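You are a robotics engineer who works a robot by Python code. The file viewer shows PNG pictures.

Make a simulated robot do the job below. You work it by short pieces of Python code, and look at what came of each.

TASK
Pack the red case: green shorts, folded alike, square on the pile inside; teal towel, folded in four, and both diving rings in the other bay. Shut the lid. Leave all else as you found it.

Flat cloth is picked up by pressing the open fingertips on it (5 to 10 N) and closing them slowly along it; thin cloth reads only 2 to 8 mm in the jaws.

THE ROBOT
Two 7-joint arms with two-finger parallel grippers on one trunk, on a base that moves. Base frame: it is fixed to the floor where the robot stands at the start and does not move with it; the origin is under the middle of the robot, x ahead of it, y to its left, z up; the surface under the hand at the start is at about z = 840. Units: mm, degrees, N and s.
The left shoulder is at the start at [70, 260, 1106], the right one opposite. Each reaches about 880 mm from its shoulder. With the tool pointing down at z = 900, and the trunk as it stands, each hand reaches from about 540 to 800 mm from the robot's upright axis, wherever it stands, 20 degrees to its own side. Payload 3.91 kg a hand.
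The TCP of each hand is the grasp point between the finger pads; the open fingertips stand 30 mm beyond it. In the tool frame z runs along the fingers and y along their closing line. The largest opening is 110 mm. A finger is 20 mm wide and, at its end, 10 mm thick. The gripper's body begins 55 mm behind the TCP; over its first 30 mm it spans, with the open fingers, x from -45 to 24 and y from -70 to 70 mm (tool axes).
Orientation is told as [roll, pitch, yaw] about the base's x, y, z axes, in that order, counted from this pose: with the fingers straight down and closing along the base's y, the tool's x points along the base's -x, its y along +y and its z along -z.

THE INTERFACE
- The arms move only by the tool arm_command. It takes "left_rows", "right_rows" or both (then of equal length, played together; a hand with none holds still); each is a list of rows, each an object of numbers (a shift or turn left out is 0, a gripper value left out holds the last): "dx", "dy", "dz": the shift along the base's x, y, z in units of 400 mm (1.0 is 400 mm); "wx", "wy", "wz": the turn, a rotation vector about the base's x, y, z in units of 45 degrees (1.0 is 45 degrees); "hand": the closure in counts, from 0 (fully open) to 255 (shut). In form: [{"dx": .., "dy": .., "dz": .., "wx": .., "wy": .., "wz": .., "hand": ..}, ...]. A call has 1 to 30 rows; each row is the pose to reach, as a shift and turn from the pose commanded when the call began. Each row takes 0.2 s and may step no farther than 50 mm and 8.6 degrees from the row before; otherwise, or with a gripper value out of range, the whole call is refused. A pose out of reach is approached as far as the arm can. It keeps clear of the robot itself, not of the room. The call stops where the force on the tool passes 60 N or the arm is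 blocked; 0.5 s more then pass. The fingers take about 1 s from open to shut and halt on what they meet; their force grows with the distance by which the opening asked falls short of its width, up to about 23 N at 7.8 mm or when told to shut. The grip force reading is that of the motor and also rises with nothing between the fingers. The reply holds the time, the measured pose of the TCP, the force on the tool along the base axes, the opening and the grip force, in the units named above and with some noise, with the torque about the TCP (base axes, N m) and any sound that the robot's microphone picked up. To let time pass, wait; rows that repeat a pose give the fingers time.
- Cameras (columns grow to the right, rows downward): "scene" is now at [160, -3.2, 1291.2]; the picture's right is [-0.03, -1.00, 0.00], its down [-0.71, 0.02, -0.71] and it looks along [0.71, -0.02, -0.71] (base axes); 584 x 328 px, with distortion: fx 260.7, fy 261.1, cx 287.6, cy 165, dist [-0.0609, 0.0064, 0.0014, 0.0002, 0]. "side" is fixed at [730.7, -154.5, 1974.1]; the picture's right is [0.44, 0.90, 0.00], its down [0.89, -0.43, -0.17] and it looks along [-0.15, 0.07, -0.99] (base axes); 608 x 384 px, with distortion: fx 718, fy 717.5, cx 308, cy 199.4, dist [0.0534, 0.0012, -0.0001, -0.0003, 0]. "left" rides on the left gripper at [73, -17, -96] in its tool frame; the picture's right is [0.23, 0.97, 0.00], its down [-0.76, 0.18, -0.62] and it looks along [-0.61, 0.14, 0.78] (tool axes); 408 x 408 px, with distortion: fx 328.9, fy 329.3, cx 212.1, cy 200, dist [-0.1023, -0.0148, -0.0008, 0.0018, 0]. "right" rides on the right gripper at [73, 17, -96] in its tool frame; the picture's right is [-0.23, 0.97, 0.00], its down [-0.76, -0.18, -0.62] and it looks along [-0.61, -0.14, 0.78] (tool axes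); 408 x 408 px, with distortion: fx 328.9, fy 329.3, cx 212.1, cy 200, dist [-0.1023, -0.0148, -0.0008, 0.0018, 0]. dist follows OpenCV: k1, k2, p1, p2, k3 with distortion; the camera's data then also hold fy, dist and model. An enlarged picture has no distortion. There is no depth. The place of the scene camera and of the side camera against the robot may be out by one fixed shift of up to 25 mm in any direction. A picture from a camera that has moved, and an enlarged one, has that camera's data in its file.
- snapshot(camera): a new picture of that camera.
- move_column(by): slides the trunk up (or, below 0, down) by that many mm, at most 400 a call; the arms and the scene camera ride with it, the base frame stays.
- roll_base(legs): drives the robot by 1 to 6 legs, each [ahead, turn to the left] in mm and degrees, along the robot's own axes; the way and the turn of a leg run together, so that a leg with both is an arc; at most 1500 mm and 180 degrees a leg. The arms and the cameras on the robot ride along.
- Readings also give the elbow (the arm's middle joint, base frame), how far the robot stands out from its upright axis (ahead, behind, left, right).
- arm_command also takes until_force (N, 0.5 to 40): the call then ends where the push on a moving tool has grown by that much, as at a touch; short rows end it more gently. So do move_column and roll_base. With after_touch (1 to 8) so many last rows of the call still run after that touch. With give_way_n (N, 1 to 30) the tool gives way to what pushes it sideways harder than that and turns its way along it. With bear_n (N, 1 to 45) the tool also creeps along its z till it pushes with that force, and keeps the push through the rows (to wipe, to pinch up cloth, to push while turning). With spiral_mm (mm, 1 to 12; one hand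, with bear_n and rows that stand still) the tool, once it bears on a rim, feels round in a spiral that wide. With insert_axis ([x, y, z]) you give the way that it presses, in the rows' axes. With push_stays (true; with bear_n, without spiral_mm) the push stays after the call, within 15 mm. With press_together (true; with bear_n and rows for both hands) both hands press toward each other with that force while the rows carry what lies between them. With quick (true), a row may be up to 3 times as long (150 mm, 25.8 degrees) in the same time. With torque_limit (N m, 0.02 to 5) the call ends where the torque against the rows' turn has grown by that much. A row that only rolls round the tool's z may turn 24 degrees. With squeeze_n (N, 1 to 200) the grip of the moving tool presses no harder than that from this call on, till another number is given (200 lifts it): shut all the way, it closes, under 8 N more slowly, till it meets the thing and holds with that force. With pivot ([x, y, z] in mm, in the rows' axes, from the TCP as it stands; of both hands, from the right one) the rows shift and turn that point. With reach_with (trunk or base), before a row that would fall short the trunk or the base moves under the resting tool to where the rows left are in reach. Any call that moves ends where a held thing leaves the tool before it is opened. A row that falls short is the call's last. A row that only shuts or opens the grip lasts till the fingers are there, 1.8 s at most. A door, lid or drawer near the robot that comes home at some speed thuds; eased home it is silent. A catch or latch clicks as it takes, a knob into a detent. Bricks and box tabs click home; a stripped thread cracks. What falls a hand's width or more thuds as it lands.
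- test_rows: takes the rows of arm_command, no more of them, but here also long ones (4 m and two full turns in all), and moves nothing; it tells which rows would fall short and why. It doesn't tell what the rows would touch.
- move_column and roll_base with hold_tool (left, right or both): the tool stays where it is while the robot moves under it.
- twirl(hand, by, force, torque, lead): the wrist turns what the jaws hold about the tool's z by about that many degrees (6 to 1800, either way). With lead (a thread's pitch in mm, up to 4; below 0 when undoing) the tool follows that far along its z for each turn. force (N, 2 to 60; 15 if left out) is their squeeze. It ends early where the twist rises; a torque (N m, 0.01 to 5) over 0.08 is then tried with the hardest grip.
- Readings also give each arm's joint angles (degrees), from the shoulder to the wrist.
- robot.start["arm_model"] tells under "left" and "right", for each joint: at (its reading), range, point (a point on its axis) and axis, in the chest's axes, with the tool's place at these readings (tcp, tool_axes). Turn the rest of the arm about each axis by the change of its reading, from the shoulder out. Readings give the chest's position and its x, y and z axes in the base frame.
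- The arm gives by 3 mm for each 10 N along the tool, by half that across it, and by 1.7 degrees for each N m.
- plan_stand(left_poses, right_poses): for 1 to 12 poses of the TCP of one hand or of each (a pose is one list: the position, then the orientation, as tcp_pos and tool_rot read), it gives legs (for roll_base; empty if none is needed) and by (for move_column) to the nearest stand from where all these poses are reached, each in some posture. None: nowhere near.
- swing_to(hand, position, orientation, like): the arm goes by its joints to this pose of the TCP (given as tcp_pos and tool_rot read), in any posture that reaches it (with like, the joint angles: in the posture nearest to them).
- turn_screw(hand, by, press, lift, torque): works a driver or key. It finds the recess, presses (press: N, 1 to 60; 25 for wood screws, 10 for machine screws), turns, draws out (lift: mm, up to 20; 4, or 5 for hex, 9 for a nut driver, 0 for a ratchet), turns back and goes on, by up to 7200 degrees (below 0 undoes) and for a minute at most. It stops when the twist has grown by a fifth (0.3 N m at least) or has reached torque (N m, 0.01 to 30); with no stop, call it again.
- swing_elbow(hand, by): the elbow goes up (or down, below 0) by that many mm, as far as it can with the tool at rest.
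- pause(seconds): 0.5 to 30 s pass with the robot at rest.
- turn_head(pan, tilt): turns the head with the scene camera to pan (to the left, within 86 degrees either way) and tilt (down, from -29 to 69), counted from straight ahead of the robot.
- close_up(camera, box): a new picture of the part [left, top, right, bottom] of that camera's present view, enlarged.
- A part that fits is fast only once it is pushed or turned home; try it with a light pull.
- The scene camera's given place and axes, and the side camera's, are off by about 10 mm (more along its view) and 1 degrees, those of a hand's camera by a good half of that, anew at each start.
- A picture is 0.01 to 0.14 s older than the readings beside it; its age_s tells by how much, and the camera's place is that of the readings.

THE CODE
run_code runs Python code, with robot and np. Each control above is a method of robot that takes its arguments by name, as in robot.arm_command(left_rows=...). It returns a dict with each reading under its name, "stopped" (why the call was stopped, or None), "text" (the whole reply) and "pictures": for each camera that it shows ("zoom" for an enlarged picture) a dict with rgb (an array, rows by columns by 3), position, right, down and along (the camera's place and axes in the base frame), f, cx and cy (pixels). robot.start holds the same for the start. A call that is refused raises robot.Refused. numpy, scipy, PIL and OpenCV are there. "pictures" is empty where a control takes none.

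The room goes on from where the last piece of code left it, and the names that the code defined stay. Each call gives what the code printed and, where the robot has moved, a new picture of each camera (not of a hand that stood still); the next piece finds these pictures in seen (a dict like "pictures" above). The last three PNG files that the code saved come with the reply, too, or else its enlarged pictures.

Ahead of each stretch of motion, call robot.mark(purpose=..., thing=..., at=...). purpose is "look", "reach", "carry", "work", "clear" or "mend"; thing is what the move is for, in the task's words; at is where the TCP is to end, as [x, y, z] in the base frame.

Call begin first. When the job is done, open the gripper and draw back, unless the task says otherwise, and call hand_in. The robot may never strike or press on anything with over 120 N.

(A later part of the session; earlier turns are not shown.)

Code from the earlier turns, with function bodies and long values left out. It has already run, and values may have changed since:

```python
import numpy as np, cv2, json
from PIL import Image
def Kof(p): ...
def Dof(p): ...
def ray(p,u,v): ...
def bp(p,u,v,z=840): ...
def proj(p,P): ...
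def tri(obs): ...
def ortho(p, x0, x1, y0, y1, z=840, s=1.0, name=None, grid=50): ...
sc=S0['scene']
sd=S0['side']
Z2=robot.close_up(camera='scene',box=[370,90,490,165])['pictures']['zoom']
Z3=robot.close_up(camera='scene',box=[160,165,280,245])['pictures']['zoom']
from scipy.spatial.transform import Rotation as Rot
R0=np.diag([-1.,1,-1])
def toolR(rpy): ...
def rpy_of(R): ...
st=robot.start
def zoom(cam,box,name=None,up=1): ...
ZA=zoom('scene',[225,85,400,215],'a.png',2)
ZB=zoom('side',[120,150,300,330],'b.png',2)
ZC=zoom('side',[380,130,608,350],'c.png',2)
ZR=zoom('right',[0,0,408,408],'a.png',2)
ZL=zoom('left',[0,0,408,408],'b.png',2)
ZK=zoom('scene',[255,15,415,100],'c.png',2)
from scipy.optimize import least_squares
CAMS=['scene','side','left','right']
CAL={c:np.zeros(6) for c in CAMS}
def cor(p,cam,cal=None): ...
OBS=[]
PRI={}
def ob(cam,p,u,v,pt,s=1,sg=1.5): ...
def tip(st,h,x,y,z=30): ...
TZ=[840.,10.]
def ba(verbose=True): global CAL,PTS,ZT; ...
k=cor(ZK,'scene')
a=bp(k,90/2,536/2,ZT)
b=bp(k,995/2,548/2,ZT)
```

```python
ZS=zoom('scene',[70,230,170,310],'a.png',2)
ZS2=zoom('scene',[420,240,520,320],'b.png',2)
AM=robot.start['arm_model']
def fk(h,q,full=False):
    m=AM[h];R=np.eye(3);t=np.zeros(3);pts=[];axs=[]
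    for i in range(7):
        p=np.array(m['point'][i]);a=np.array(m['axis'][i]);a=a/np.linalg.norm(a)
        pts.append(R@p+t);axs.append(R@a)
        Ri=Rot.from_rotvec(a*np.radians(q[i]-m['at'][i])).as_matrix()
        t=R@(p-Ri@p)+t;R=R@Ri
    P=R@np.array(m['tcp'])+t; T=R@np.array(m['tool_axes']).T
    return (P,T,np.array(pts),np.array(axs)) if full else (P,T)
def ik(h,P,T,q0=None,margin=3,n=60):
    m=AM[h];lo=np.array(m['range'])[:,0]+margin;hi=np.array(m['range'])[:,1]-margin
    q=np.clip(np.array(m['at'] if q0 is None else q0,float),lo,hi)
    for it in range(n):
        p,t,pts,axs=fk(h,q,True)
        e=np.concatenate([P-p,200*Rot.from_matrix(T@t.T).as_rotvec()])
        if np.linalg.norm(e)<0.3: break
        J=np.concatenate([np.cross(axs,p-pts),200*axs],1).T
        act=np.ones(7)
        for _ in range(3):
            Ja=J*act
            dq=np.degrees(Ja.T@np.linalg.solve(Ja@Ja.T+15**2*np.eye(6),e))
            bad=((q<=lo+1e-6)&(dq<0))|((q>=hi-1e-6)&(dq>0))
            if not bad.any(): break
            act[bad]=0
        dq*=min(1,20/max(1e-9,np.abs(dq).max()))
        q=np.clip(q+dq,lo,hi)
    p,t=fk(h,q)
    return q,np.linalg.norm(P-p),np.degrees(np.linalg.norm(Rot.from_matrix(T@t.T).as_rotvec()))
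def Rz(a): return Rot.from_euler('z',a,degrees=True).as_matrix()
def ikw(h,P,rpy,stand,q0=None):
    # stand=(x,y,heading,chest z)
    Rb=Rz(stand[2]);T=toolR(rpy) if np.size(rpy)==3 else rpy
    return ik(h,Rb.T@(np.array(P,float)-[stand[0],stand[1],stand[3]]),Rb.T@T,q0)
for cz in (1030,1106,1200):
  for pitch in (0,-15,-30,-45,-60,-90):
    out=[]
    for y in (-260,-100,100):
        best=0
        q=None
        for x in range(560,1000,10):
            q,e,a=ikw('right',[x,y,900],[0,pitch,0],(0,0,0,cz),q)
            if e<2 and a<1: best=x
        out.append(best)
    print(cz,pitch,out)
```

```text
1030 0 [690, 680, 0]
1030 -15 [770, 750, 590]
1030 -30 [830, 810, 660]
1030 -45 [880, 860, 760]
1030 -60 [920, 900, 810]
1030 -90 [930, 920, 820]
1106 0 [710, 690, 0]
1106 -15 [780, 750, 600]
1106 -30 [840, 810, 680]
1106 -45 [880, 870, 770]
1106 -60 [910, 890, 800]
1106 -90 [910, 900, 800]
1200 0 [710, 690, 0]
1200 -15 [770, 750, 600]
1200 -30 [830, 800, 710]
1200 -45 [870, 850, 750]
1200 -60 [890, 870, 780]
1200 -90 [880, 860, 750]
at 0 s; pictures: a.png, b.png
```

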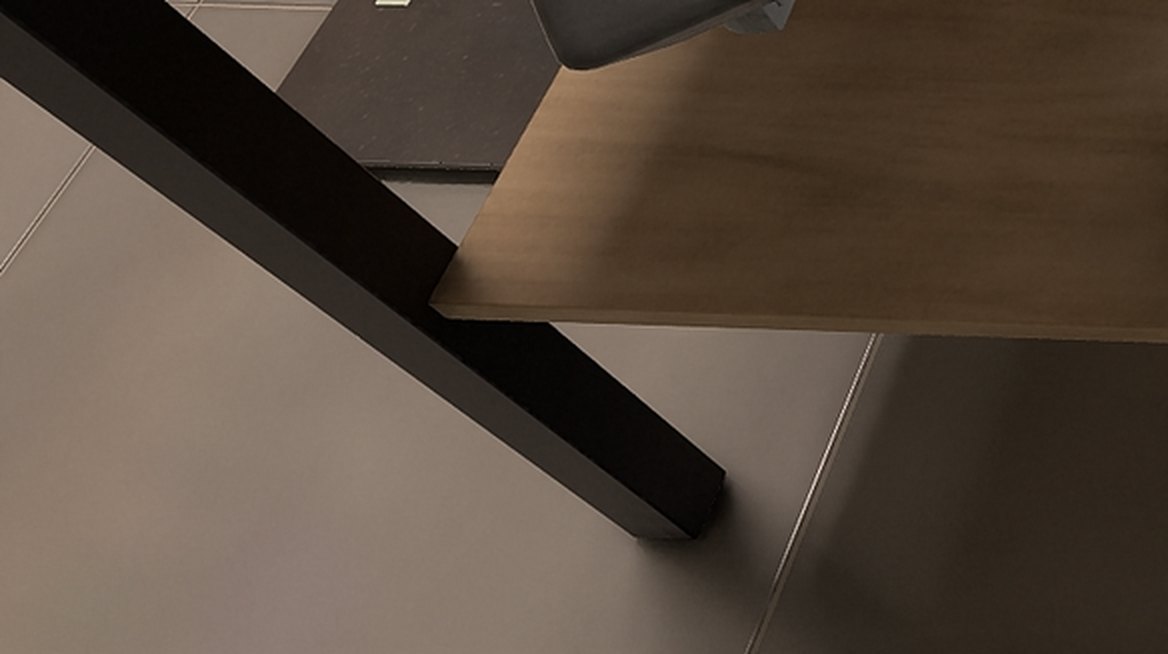

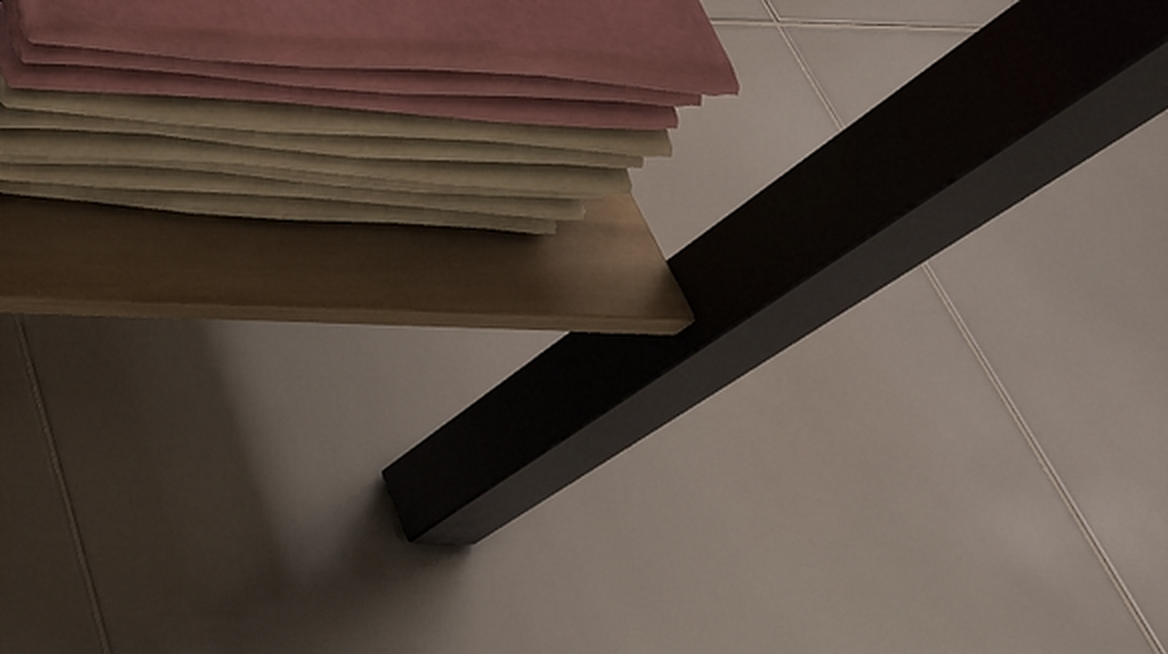

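```python
a=cor(ZS,'scene');b=cor(ZS2,'scene')
fl=bp(a,697/2,538/2,0);fr=bp(b,410/2,542/2,0);print(fl,fr,np.degrees(np.arctan2(fl[0]-fr[0],fl[1]-fr[1])))
for z in (200,230,260,290,320):
    print(z,bp(a,430/2,302/2,z).round(),bp(b,694/2,320/2,z).round())
print(tri([(a,215,151),(cor(ZL,'left'),765/2,293/2)]))
s_=cor(sd,'side')
print('table edge',bp(s_,0,272,ZT),bp(s_,607,34,ZT))
ZBs=zoom('side',[120,0,380,165],'a.png',2)
# base circles
zb=cor(ZBs,'side')
for z in (100,150,200,250,300):
    im=None
ortho(zb,-100,400,-350,350,z=250,s=1.5,name='b.png')
```

```text
[582.8395138  697.60288451   0.        ] [ 489.35158172 -761.94876688    0.        ] 3.6649313206191656
200 [645. 782. 200.] [ 541. -851.  200.]
230 [632. 760. 230.] [ 531. -828.  230.]
260 [619. 738. 260.] [ 521. -804.  260.]
290 [606. 715. 290.] [ 510. -781.  290.]
320 [593. 693. 320.] [ 500. -758.  320.]
(array([607.10157142, 715.29106452, 281.33100019]), [5.30666266633547, 5.306662666335437])
table edge [ 474.6104471  -569.3321525   839.21682341] [536.95674786 462.23197347 839.21682341]
at 0 s; pictures: a.png, b.png
```

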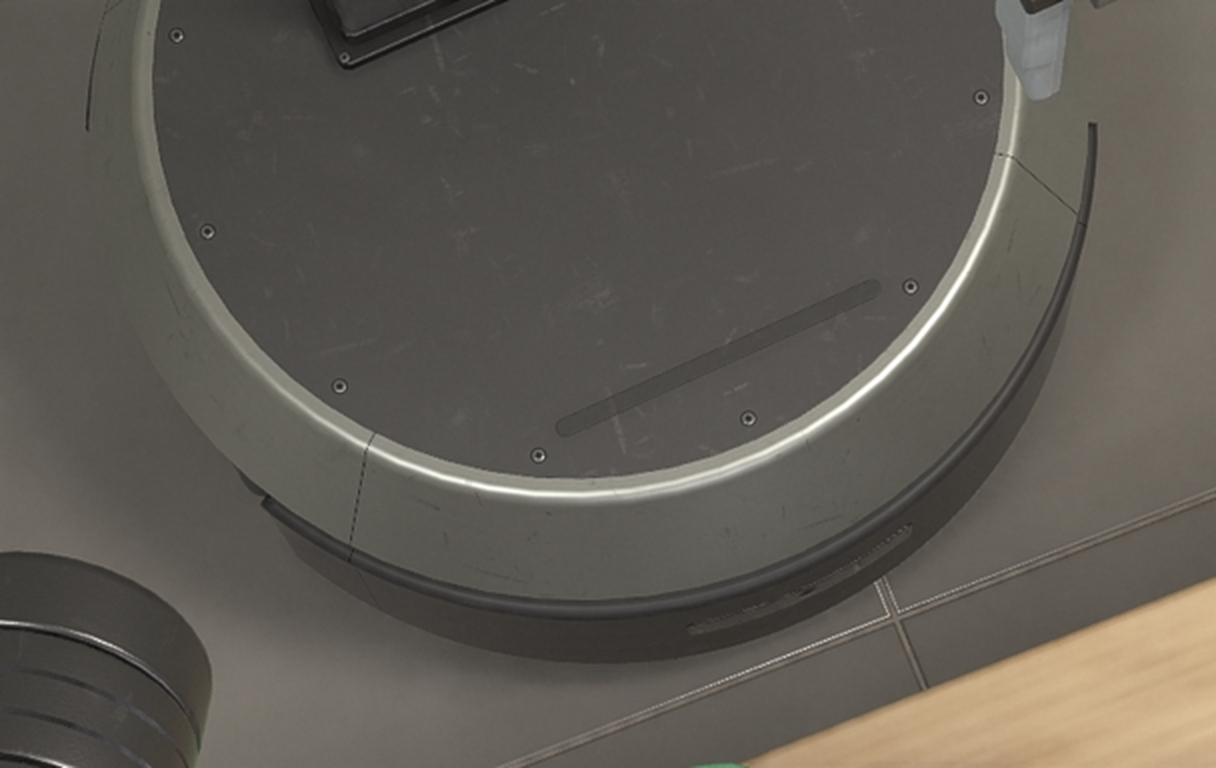

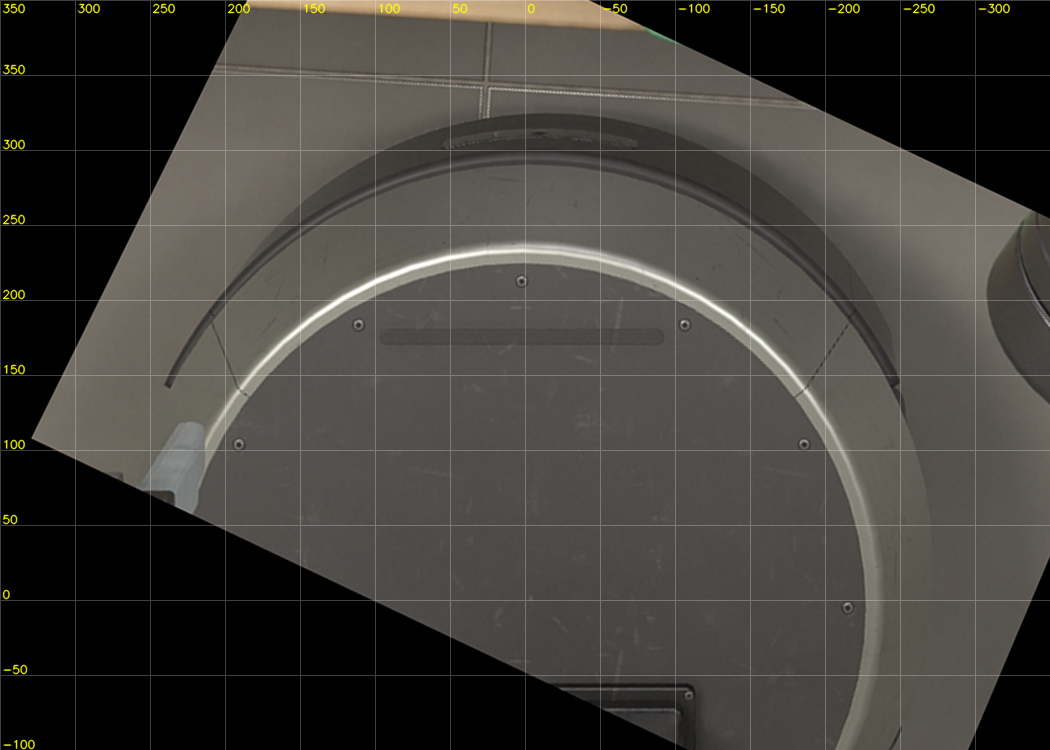

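```python
robot.mark(purpose='look',thing='room for the base under the table shelf',at=st['right_tcp_pos'])
r=robot.turn_head(pan=0,tilt=69);print(r['text'])
ZD=zoom('scene',[200,220,380,328],'a.png',2)
print(ZD['position'],ZD['along'])
```

```text
time: 1.3
left_tcp_pos: [367.4, 121.2, 990.7]
left_tool_rot: [0.0, 0.0, 0.0]
left_force: [0.0, -0.1, 0.0]
left_moment: [0.02, 0.0, 0.0]
left_opening: 109.9
left_grasp_force: 0.0
left_joint angles: [121.5, 20.1, -94.1, 133.3, -73.8, 25.9, -154.1]
left_elbow: [383.0, 361.0, 1295.0]
right_tcp_pos: [544.4, -292.9, 952.8]
right_tool_rot: [0.0, 0.1, 0.0]
right_force: [0.0, 0.0, 0.0]
right_moment: [0.0, 0.01, 0.0]
right_opening: 109.9
right_grasp_force: 0.0
right_joint angles: [121.8, 32.9, -122.9, 98.2, -72.1, 24.0, 151.4]
right_elbow: [361.0, -444.0, 1267.0]
trunk travel left (down, up): [-616.0, 324.0]
robot x, y, heading: [0.6, -3.1, 0.0]
stands out: [600.0, 280.0, 430.0, 530.0]
chest position: [0.2, -0.1, 1106.0]
chest axes: [[1.0, 0.0, -0.0002], [0.0, 1.0, 0.0001], [0.0002, -0.0001, 1.0]]
head pan, tilt: [-0.1, 68.7]
[ 1.2090e+02 -2.0000e-01  1.2534e+03] [ 3.637e-01 -4.000e-04 -9.315e-01]
at 1 s; pictures: scene, side, a.png
```

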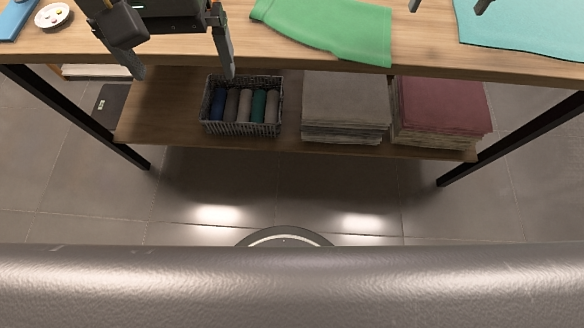

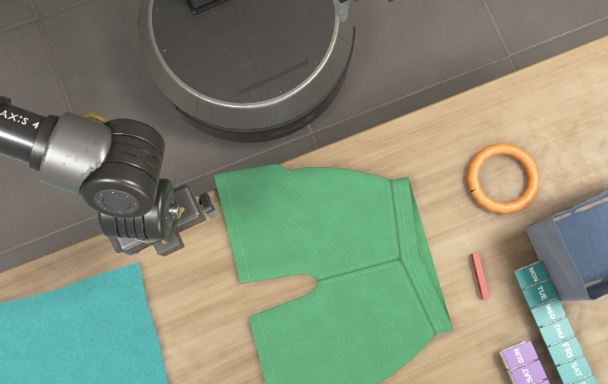

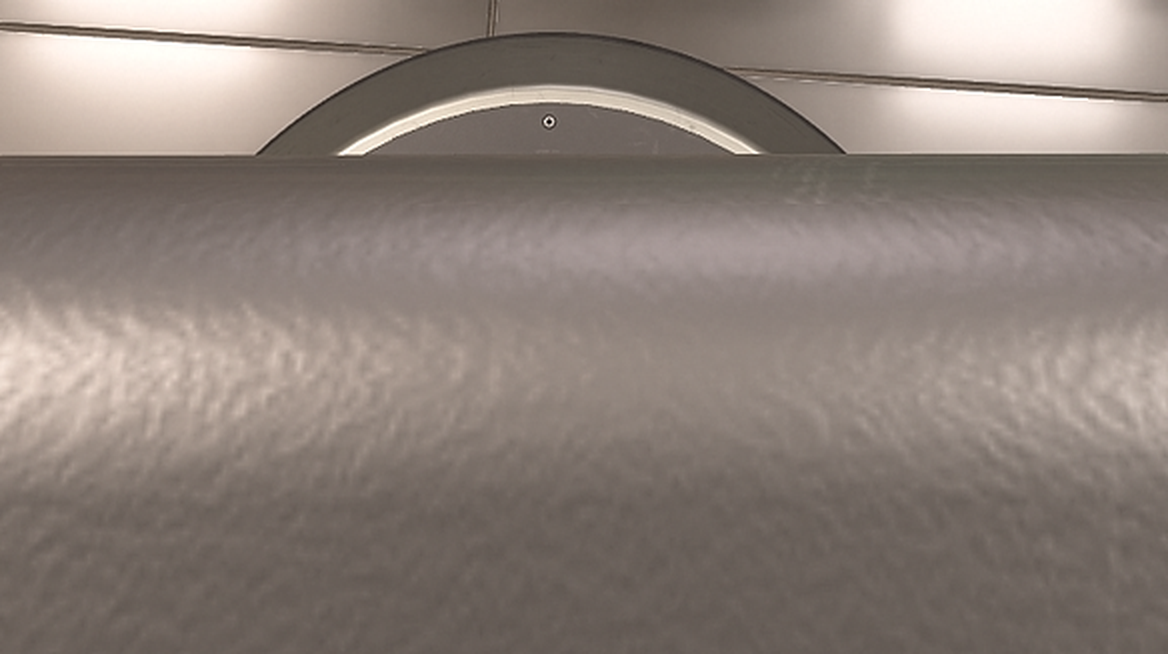

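```python
ZE=zoom('scene',[90,110,190,185],'a.png',2)
ZF=zoom('scene',[410,125,510,200],'b.png',2)
print('screw',tri([(cor(ZD,'scene'),549/2,121/2),(cor(ZBs,'side'),748/2,418/2)]))
print('tile',tri([(cor(ZD,'scene'),491/2,55/2),(cor(ZBs,'side'),893/2,615/2)]))
for z in (290,295,300,315): print(z,bp(a,447/2,319/2,z).round(),bp(b,677/2,334/2,z).round())
```

```text
screw (array([214.55921252,   0.88104628, 255.84616153]), [1.1850742399377419, 1.185074239937776])
tile (array([286.3753647 ,  51.15543492,   8.37780218]), [2.2130608326365113, 2.213060832636536])
290 [597. 702. 290.] [ 504. -769.  290.]
295 [595. 699. 295.] [ 502. -765.  295.]
300 [592. 695. 300.] [ 501. -761.  300.]
315 [586. 684. 315.] [ 496. -750.  315.]
at 1 s; pictures: a.png, b.png
```

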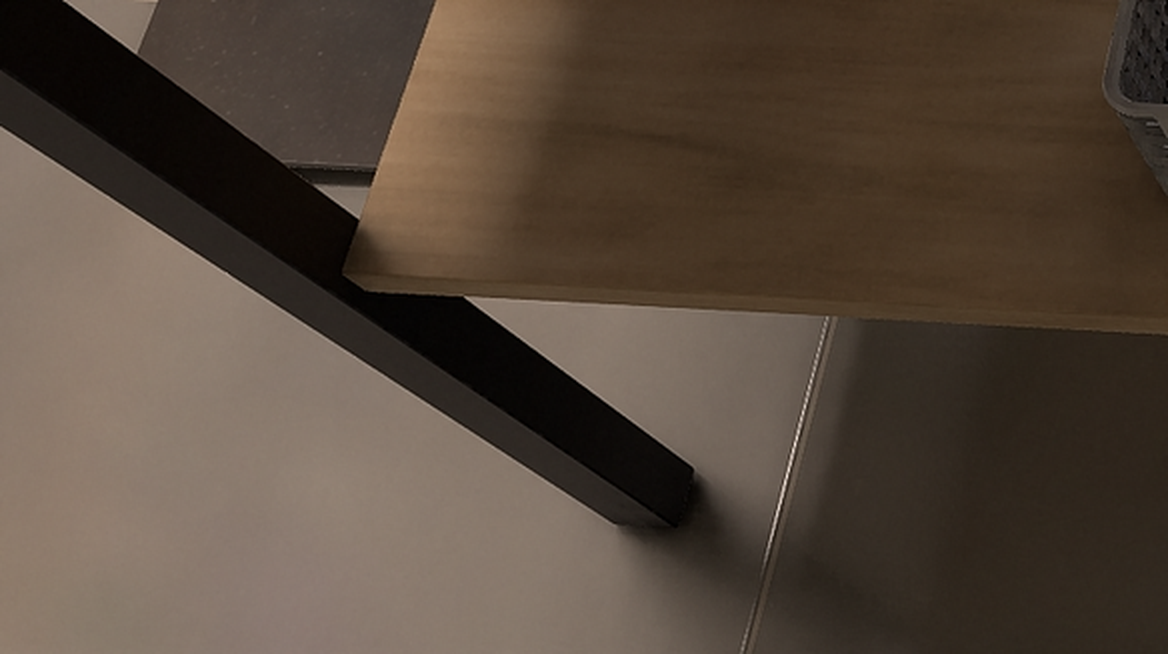

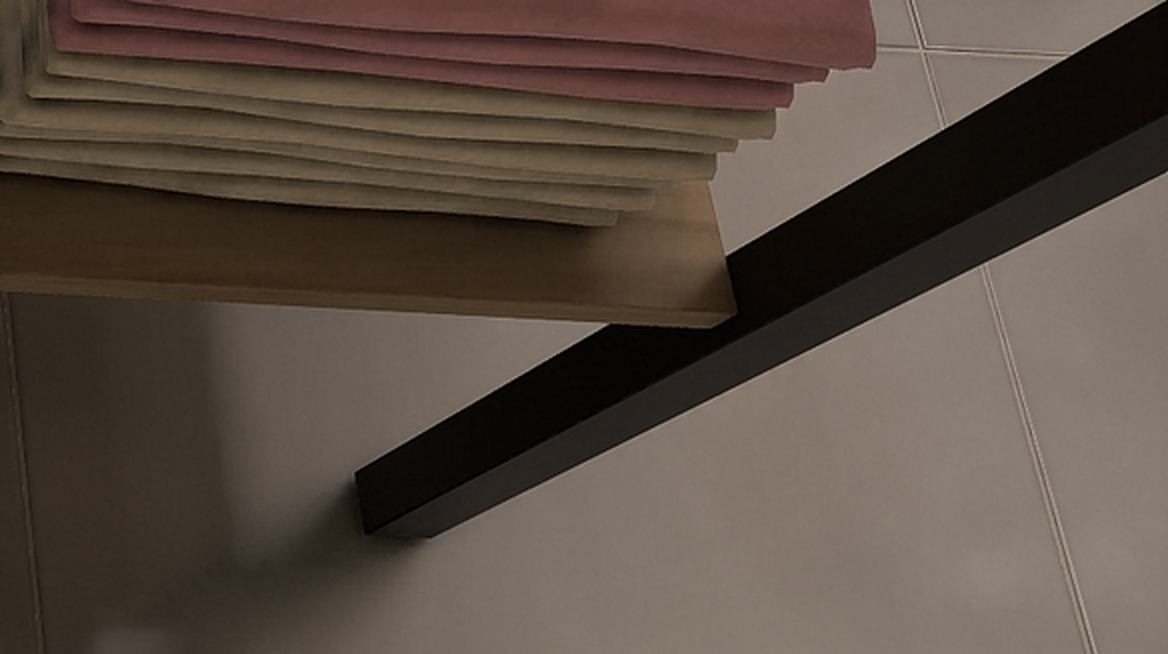

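```python
ob('scene',ZD,491,55,'tile',2);ob('side',ZBs,893,615,'tile',2);PRI['tile']=(-840,3)
ob('scene',ZD,549,121,'screw',2);ob('side',ZBs,748,418,'screw',2)
ba()
def rodr(a,t):
    K=np.array([[0,-a[2],a[1]],[a[2],0,-a[0]],[-a[1],a[0],0]]);return np.eye(3)+np.sin(t)*K+(1-np.cos(t))*K@K
_M={h:dict(p=np.array(AM[h]['point']),a=np.array(AM[h]['axis'])/np.linalg.norm(AM[h]['axis'],axis=1)[:,None],at=np.array(AM[h]['at']),rg=np.array(AM[h]['range']),tcp=np.array(AM[h]['tcp']),T=Rot.from_matrix(np.array(AM[h]['tool_axes']).T).as_matrix()) for h in('left','right')}
def fk(h,q,full=False):
    m=_M[h];R=np.eye(3);t=np.zeros(3);pts=np.zeros((7,3));axs=np.zeros((7,3))
    for i in range(7):
        p=m['p'][i];a=m['a'][i];pts[i]=R@p+t;axs[i]=R@a
        Ri=rodr(a,np.radians(q[i]-m['at'][i]));t=R@(p-Ri@p)+t;R=R@Ri
    P=R@m['tcp']+t;T=R@m['T']
    return (P,T,pts,axs) if full else (P,T)
def rv(R): return cv2.Rodrigues(np.ascontiguousarray(R))[0].ravel()
def ik(h,P,T,q0=None,margin=2,n=25):
    m=_M[h];lo=m['rg'][:,0]+margin;hi=m['rg'][:,1]-margin
    q=np.clip(np.array(m['at'] if q0 is None else q0,float),lo,hi)
    for it in range(n):
        p,t,pts,axs=fk(h,q,True)
        e=np.concatenate([P-p,200*rv(T@t.T)])
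        J=np.concatenate([np.cross(axs,p-pts),200*axs],1).T
        g=(np.maximum(0,lo+25-q)-np.maximum(0,q-hi+25))*0.3*(it<n-5)
        act=np.ones(7)
        for _ in range(3):
            Ja=J*act;Ji=Ja.T@np.linalg.inv(Ja@Ja.T+8**2*np.eye(6))
            dq=np.degrees(Ji@e)+(np.eye(7)-Ji@Ja)@(g*act)*act
            bad=((q<=lo+1e-6)&(dq<0))|((q>=hi-1e-6)&(dq>0))
            if not bad.any(): break
            act[bad]=0
        mx=np.abs(dq).max()
        q=np.clip(q+dq*min(1,15/max(1e-9,mx)),lo,hi)
        if mx<0.05 and np.linalg.norm(e)<0.5: break
    p,t=fk(h,q)
    return q,np.linalg.norm(P-p),np.degrees(np.linalg.norm(rv(T@t.T)))
def Ry(a): return Rot.from_euler('y',a,degrees=True).as_matrix()
def Rx(a): return Rot.from_euler('x',a,degrees=True).as_matrix()
def interp(A,B,ds=45,da=8):
    n=int(max(1,np.ceil(np.linalg.norm(B[0]-A[0])/ds),np.ceil(np.degrees(np.linalg.norm(rv(B[1]@A[1].T)))/da)))
    w=rv(B[1]@A[1].T)
    return [(A[0]+(B[0]-A[0])*k/n,Rot.from_rotvec(w*k/n).as_matrix()@A[1]) for k in range(1,n+1)]
def sim(h,way,stand,q0,show=False):
    Rb=Rz(stand[2]);o=np.array([stand[0],stand[1],stand[3]]);q=np.array(q0,float)
    p,t=fk(h,q);cur=(Rb@p+o,Rb@t);out=[];rg=_M[h]['rg']
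    for W in way:
        W=(np.array(W[0],float),W[1]);we=0;mm=999
        for P,T in interp(cur,W,60,12):
            q,e,a=ikw(h,P,T,stand,q);we=max(we,e+3*a);mm=min(mm,np.minimum(q-rg[:,0],rg[:,1]-q).min())
        cur=W;out.append((round(we),round(mm)))
        if show: print(W[0].round(),round(we),round(mm),q.round(),'elbow',(Rb@fk(h,q,True)[2][3]+o).round())
    return out,q
k=cor(ZK,'scene')
a_=bp(k,90/2,536/2,ZT);b_=bp(k,995/2,548/2,ZT);print('bottom',a_,b_)
for z in (945,950,955):
    print(z,[bp(k,u/2,v/2,z).round().tolist() for u,v in [(60,312),(1085,325),(112,108),(933,114),(490,334),(655,336)]])
CY=-3.5;HG=np.array([1248,-202,943.]);RL=298
def lidpose(th,phi,sgn,r=None):
    r=RL if r is None else r
    P=HG+Rz(CY)@np.array([-r*np.cos(np.radians(th)),0,r*np.sin(np.radians(th))])
    T=Rz(CY)@Ry(-(90-phi))@Rz(90*sgn)@R0
    return P,T
for sgn in (1,-1):
  for bx in (420,500):
    for cz in (1200,1300,1400):
        way=[lidpose(0,25,sgn,360)]+[lidpose(th,25+th*0.3,sgn) for th in (0,30,60,90,110)]
        print(sgn,bx,cz,sim('right',way,(bx,-15,-3.5,cz),AM['right']['at'])[0])
```

```text
scene [ 4.59  0.63  9.97  0.26  0.12 -0.13]
side [0.68 1.32 3.86 0.68 0.32 0.65]
left [-0.19 -0.99 12.95  0.1  -0.02  0.19]
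right [-2.01  5.19  0.73  0.24  0.39  0.01]
shift [ 6.04 -9.7  -8.8 ]
table 838.9
{'cr': [697.0, -132.3, 842.9], 'hFi': [702.2, -251.4, 844.1], 'hNi': [650.4, -242.2, 843.8], 'hNo': [478.1, -209.7, 847.9], 'rn': [674.6, 145.6, 853.4], 'screw': [213.5, 0.8, 249.4], 'sm': [722.2, -2.9, 844.1], 'tile': [285.5, 51.6, -1.1], 'tw': [553.7, -370.7, 841.9], 'wF': [852.5, 21.8, 845.1], 'wN': [611.9, 65.9, 848.6]}
big res [('left', 'tip', [0.6, 1.8])]
bottom [994.21282673  30.18248944 838.87789892] [ 967.69568324 -401.31080492  838.87789892]
945 [[996.0, 37.0, 945.0], [966.0, -409.0, 945.0], [1271.0, 19.0, 945.0], [1244.0, -425.0, 945.0], [966.0, -150.0, 945.0], [962.0, -220.0, 945.0]]
950 [[984.0, 36.0, 950.0], [954.0, -403.0, 950.0], [1254.0, 19.0, 950.0], [1228.0, -419.0, 950.0], [954.0, -148.0, 950.0], [950.0, -217.0, 950.0]]
955 [[971.0, 36.0, 955.0], [942.0, -397.0, 955.0], [1238.0, 18.0, 955.0], [1211.0, -413.0, 955.0], [942.0, -146.0, 955.0], [938.0, -214.0, 955.0]]
1 420 1200 [(56, 2), (70, 2), (0, 3), (0, 23), (30, 2), (159, 2)]
1 420 1300 [(99, 2), (106, 2), (8, 2), (0, 22), (1, 2), (130, 2)]
1 420 1400 [(119, 2), (0, 4), (0, 9), (0, 24), (0, 17), (123, 2)]
1 500 1200 [(105, 2), (79, 2), (32, 2), (0, 11), (0, 23), (77, 2)]
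1 500 1300 [(113, 2), (105, 2), (71, 2), (0, 12), (0, 26), (43, 2)]
1 500 1400 [(139, 2), (130, 2), (110, 2), (0, 9), (0, 27), (34, 2)]
-1 420 1200 [(87, 2), (35, 2), (0, 4), (1, 2), (0, 8), (112, 2)]
-1 420 1300 [(61, 2), (0, 26), (33, 2), (66, 2), (0, 11), (95, 3)]
-1 420 1400 [(41, 2), (0, 34), (0, 13), (18, 2), (0, 12), (95, 6)]
-1 500 1200 [(100, 2), (42, 2), (10, 2), (59, 2), (38, 2), (35, 14)]
-1 500 1300 [(74, 2), (79, 2), (40, 2), (11, 2), (0, 3), (15, 4)]
-1 500 1400 [(52, 2), (0, 33), (0, 2), (60, 2), (54, 2), (10, 2)]
at 1 s; pictures: none, as the robot has not moved
```

```python
import time
rng=np.random.default_rng(0)
def margin(h,q): rg=_M[h]['rg'];return np.minimum(q-rg[:,0],rg[:,1]-q).min()
def sols(h,P,T,stand,n=14):
    rg=_M[h]['rg'];out=[]
    for i in range(n):
        q0=_M[h]['at'] if i==0 else rg[:,0]+(rg[:,1]-rg[:,0])*(0.1+0.8*rng.random(7))
        Rb=Rz(stand[2]);q,e,a=ik(h,Rb.T@(np.array(P,float)-[stand[0],stand[1],stand[3]]),Rb.T@T,q0,n=45)
        if e<1.5 and a<1: out.append((margin(h,q),q))
    out.sort(key=lambda t:-t[0]);return out
t0=time.time()
for sgn in (1,-1):
  for th,phi,r_ in [(0,25,350),(0,40,350),(60,40,None),(110,55,None)]:
    s=sols('right',*lidpose(th,phi,sgn,r_),(500,-15,-3.5,1350))
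    print(sgn,th,phi,[(round(m),q.round().astype(int).tolist()) for m,q in s[:1]+s[len(s)//2:len(s)//2+1]+s[-1:]])
print(time.time()-t0)
for sgn in (1,-1):
    ps=[list(P)+list(rpy_of(T)) for P,T in [lidpose(0,25,sgn,340),lidpose(40,35,sgn),lidpose(80,45,sgn),lidpose(105,50,sgn)]]
    print(robot.plan_stand(right_poses=[[float(x) for x in p] for p in ps])['text'])
```

```text
1 0 25 [(22, [-10, 12, -53, 122, 62, -33, -107]), (21, [-21, -1, -33, 123, 39, -31, -110]), (16, [-25, -7, -24, 123, 29, -30, -112])]
1 0 40 [(17, [-13, -5, -36, 127, 62, -51, -132]), (16, [60, 28, -116, 128, -18, -98, 41]), (15, [-16, -8, -31, 127, 57, -51, -133])]
1 60 40 [(23, [120, 15, -124, 116, -61, -34, 99]), (22, [119, 15, -124, 116, -62, -35, 99]), (6, [56, 20, -61, 117, 52, -109, -79])]
1 110 55 [(8, [88, -9, -7, 10, 0, -63, -78]), (8, [88, -9, -7, 10, 0, -63, -78]), (8, [88, -9, -7, 10, 0, -63, -78])]
-1 0 25 [(22, [-12, 10, -49, 122, 58, -33, 73]), (21, [-21, 0, -34, 123, 40, -31, 70]), (2, [63, 18, -128, 123, -34, -113, -111])]
-1 0 40 [(17, [-13, -5, -36, 127, 63, -51, 48]), (17, [-14, -6, -35, 127, 61, -51, 48]), (15, [36, 30, -79, 127, -57, -100, -133])]
-1 60 40 [(22, [119, 15, -124, 116, -62, -35, -81]), (8, [36, -7, -9, 117, -31, -107, 127]), (5, [58, 20, -64, 116, 56, -110, 100])]
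-1 110 55 [(8, [88, -9, -7, 10, 0, -63, 102]), (8, [88, -9, -7, 10, 0, -63, 102]), (8, [88, -9, -7, 10, 0, -63, 102])]
0.7097873687744141
legs: [[0.0, 9.5], [456.2, 0.0], [0.0, 20.5]]
by: 300.0
legs: [[0.0, -9.5], [456.2, 0.0], [0.0, 39.5]]
by: 300.0
at 1 s; pictures: scene, side
```

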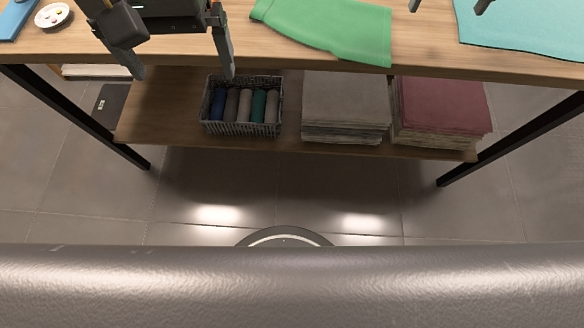

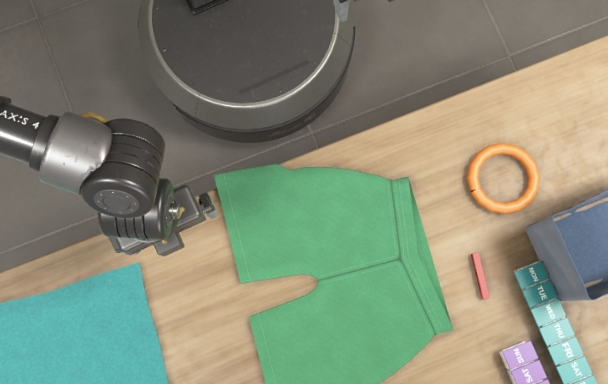

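```python
def arc_end(s,L,t):
    x,y,h=s[:3];hr=np.radians(h);tr=np.radians(t)
    if abs(t)<1e-6: return (x+L*np.cos(hr),y+L*np.sin(hr),h)
    return (x+L/tr*(np.sin(hr+tr)-np.sin(hr)),y-L/tr*(np.cos(hr+tr)-np.cos(hr)),h+t)
res=[];t0=time.time()
for L_ in (420,460,500):
  for t in (-4,8,18):
    for cz in (1200,1280,1360,1420):
      for p0,p1 in ((30,50),(42,50)):
        s=arc_end((0,0,0),L_,t)+(cz,)
        P,T=lidpose(0,p0,1,350)
        way=[(P+[0,0,60],T),(P,T)]+[lidpose(th,p0+(p1-p0)*th/105,1) for th in (0,25,50,75,90,105)]
        o,q=sim('right',way,s,AM['right']['at'])
        res.append((sum(e for e,m in o),-min(m for e,m in o),L_,t,cz,p0,o))
res.sort(key=lambda t:t[:2])
for r_ in res[:14]: print(r_)
print(time.time()-t0)
```

```text
(19, -2, 420, 8, 1420, 42, [(16, 2), (0, 7), (0, 7), (0, 12), (0, 22), (0, 27), (0, 28), (3, 2)])
(28, -2, 420, 18, 1360, 42, [(19, 2), (0, 14), (9, 2), (0, 3), (0, 10), (0, 19), (0, 26), (0, 27)])
(43, -2, 460, -4, 1420, 42, [(16, 2), (1, 2), (0, 14), (0, 10), (0, 19), (0, 27), (0, 27), (26, 2)])
(49, -2, 420, 8, 1360, 42, [(26, 2), (16, 2), (0, 16), (0, 13), (0, 17), (0, 24), (0, 27), (7, 2)])
(52, -2, 420, 18, 1420, 42, [(14, 2), (0, 5), (26, 2), (12, 2), (0, 16), (0, 25), (0, 29), (0, 27)])
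(54, -2, 460, 18, 1360, 42, [(46, 2), (0, 10), (0, 14), (1, 2), (1, 2), (6, 2), (0, 8), (0, 19)])
(70, -2, 420, -4, 1420, 42, [(0, 4), (0, 15), (0, 19), (0, 17), (0, 23), (0, 29), (0, 20), (70, 2)])
(73, -2, 420, -4, 1360, 42, [(0, 2), (0, 4), (0, 24), (0, 19), (0, 23), (0, 27), (0, 19), (73, 2)])
(75, -2, 420, -4, 1420, 30, [(21, 2), (0, 12), (2, 2), (0, 10), (0, 20), (0, 27), (0, 24), (52, 5)])
(78, -2, 420, 8, 1280, 42, [(31, 2), (27, 2), (0, 6), (0, 8), (0, 14), (0, 22), (0, 25), (20, 2)])
(84, -2, 420, -4, 1280, 42, [(0, 6), (0, 2), (0, 15), (0, 17), (0, 23), (0, 27), (0, 7), (84, 2)])
(84, -2, 460, -4, 1200, 42, [(19, 2), (3, 2), (0, 9), (0, 11), (0, 19), (0, 25), (0, 19), (62, 2)])
(89, -2, 500, -4, 1280, 42, [(37, 2), (40, 2), (12, 2), (0, 3), (0, 11), (0, 24), (0, 27), (0, 9)])
(92, -2, 460, -4, 1280, 42, [(9, 2), (43, 2), (0, 6), (0, 10), (0, 19), (0, 26), (0, 25), (40, 2)])
4.116885423660278
at 1 s; pictures: none, as the robot has not moved
```

```python
def brief(r,hs=('left','right')):
    s='t=%s stopped=%s base=%s chestz=%s'%(r.get('time'),r.get('stopped'),r.get('robot x, y, heading'),r.get('chest position',[0,0,0])[2])
    for h in hs: s+='\n %s p=%s r=%s F=%s M=%s open=%s gf=%s q=%s'%(h,r[h+'_tcp_pos'],r[h+'_tool_rot'],r[h+'_force'],r[h+'_moment'],r[h+'_opening'],r[h+'_grasp_force'],np.round(r[h+'_joint angles']).astype(int).tolist())
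    known=('time','left_','right_','trunk travel','robot x','stands out','chest ','head pan')
    ex=[l for l in r['text'].split('\n') if l.strip() and not l.startswith(known)]
    if ex: s+='\n '+' | '.join(ex)
    print(s)
robot.mark(purpose='reach',thing='lid of the red case',at=[920,-182,960])
LAST=robot.move_column(by=310)
LAST=robot.turn_head(pan=-5,tilt=50);brief(LAST)
```

```text
t=6.8 stopped=None base=[0.6, -3.1, 0.0] chestz=1415.8
 left p=[367.4, 121.0, 1300.5] r=[0.0, 0.0, 0.0] F=[0.0, 0.1, -0.3] M=[-0.01, 0.01, -0.02] open=109.9 gf=0.0 q=[122, 20, -94, 133, -74, 26, -154]
 right p=[544.5, -292.9, 1262.8] r=[0.0, 0.1, 0.0] F=[0.4, -0.3, 0.0] M=[0.03, 0.05, 0.0] open=109.9 gf=0.2 q=[122, 33, -123, 98, -72, 24, 151]
at 7 s; pictures: scene, right, left, side
```

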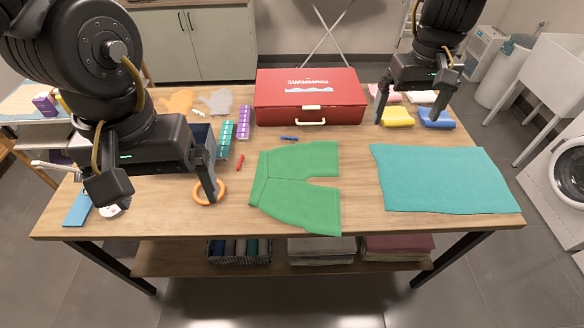

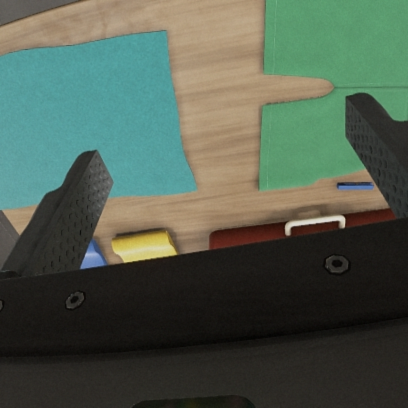

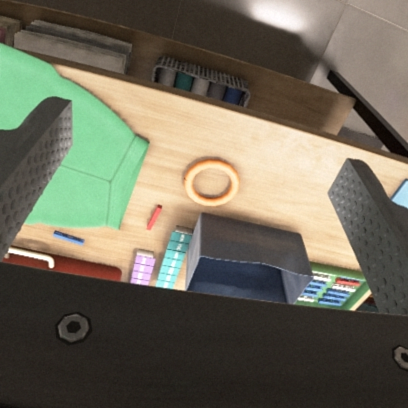

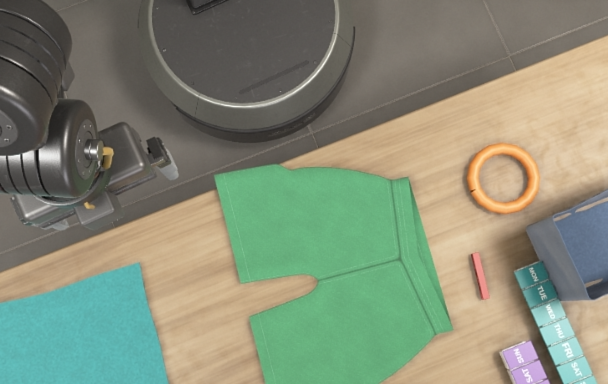

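```python
ZG=zoom('scene',[240,55,380,145],'a.png',2)
ZH=zoom('scene',[235,130,400,245],'b.png',2)
ZI=zoom('scene',[350,60,540,220],'c.png',2)
```

```text
at 7 s; pictures: a.png, b.png, c.png
```

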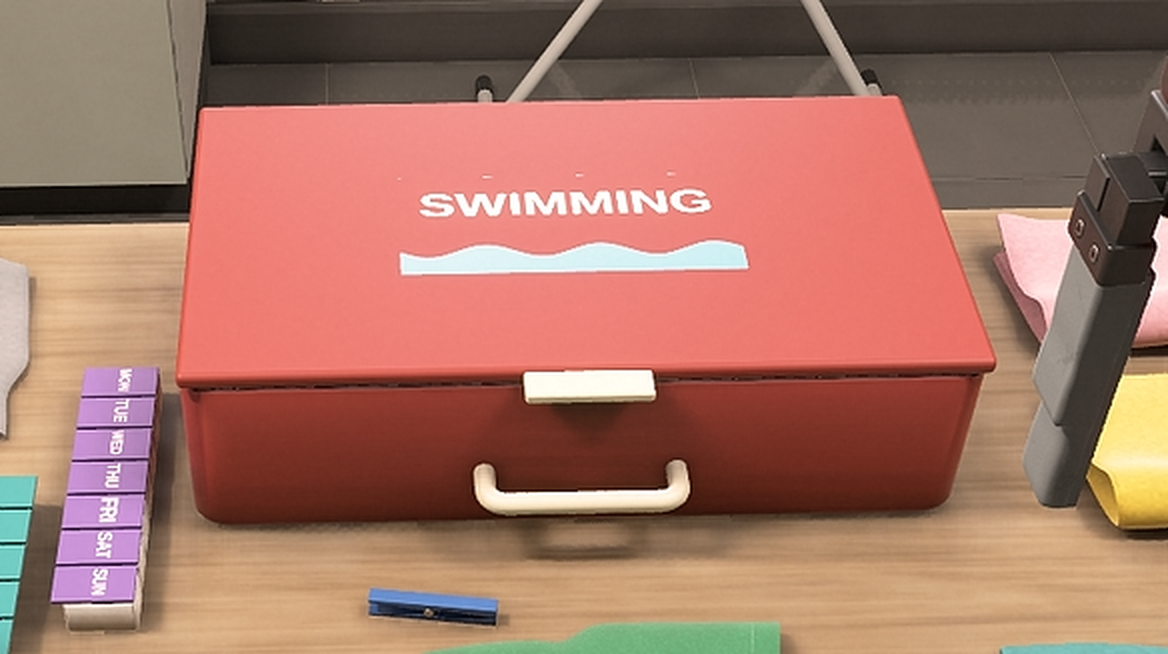

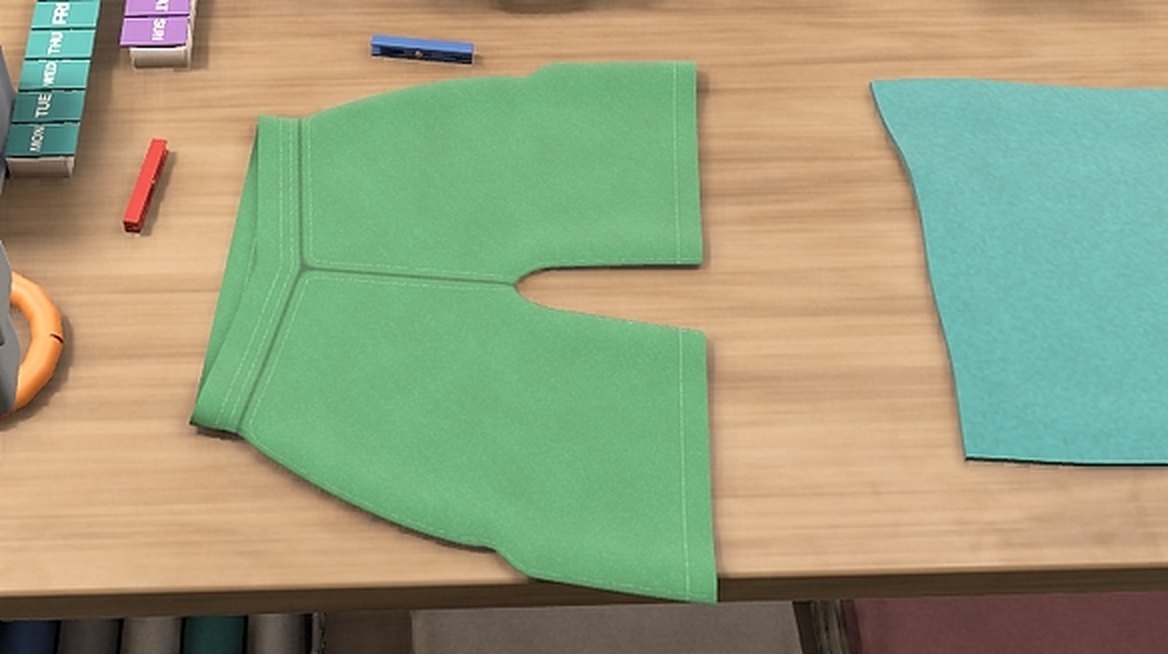

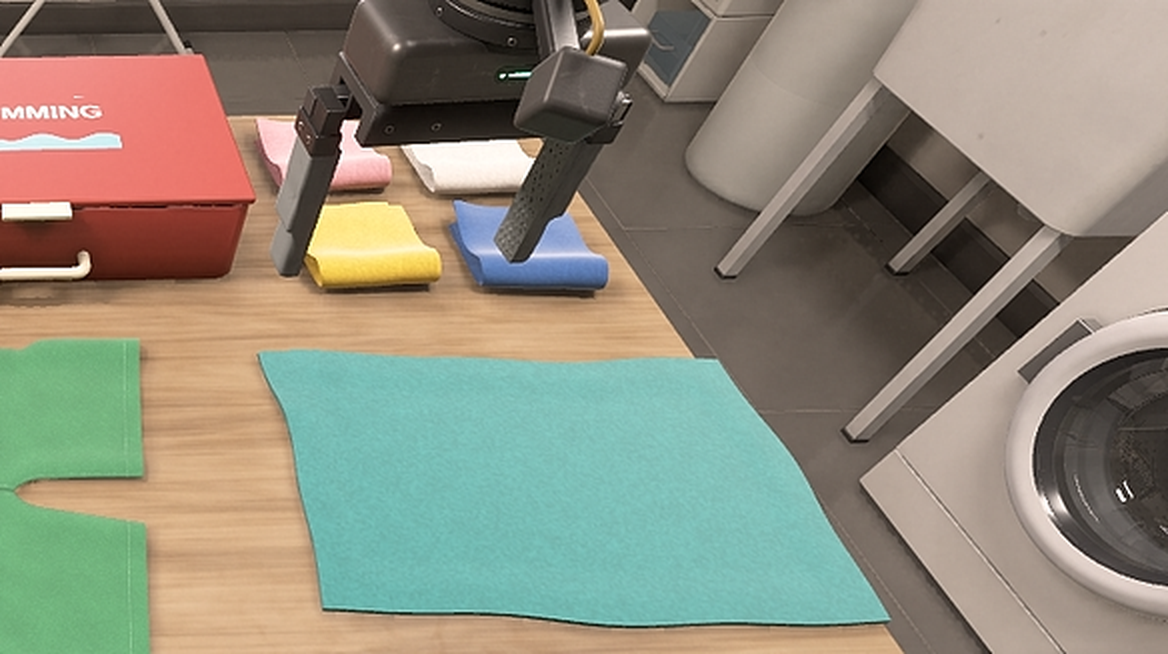

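```python
ZR2=zoom('right',[0,0,408,408],'a.png',2)
ZL2=zoom('left',[0,0,408,408],'b.png',2)
ZJ=zoom('scene',[20,70,260,240],'c.png',2)
```

```text
at 7 s; pictures: a.png, b.png, c.png
```

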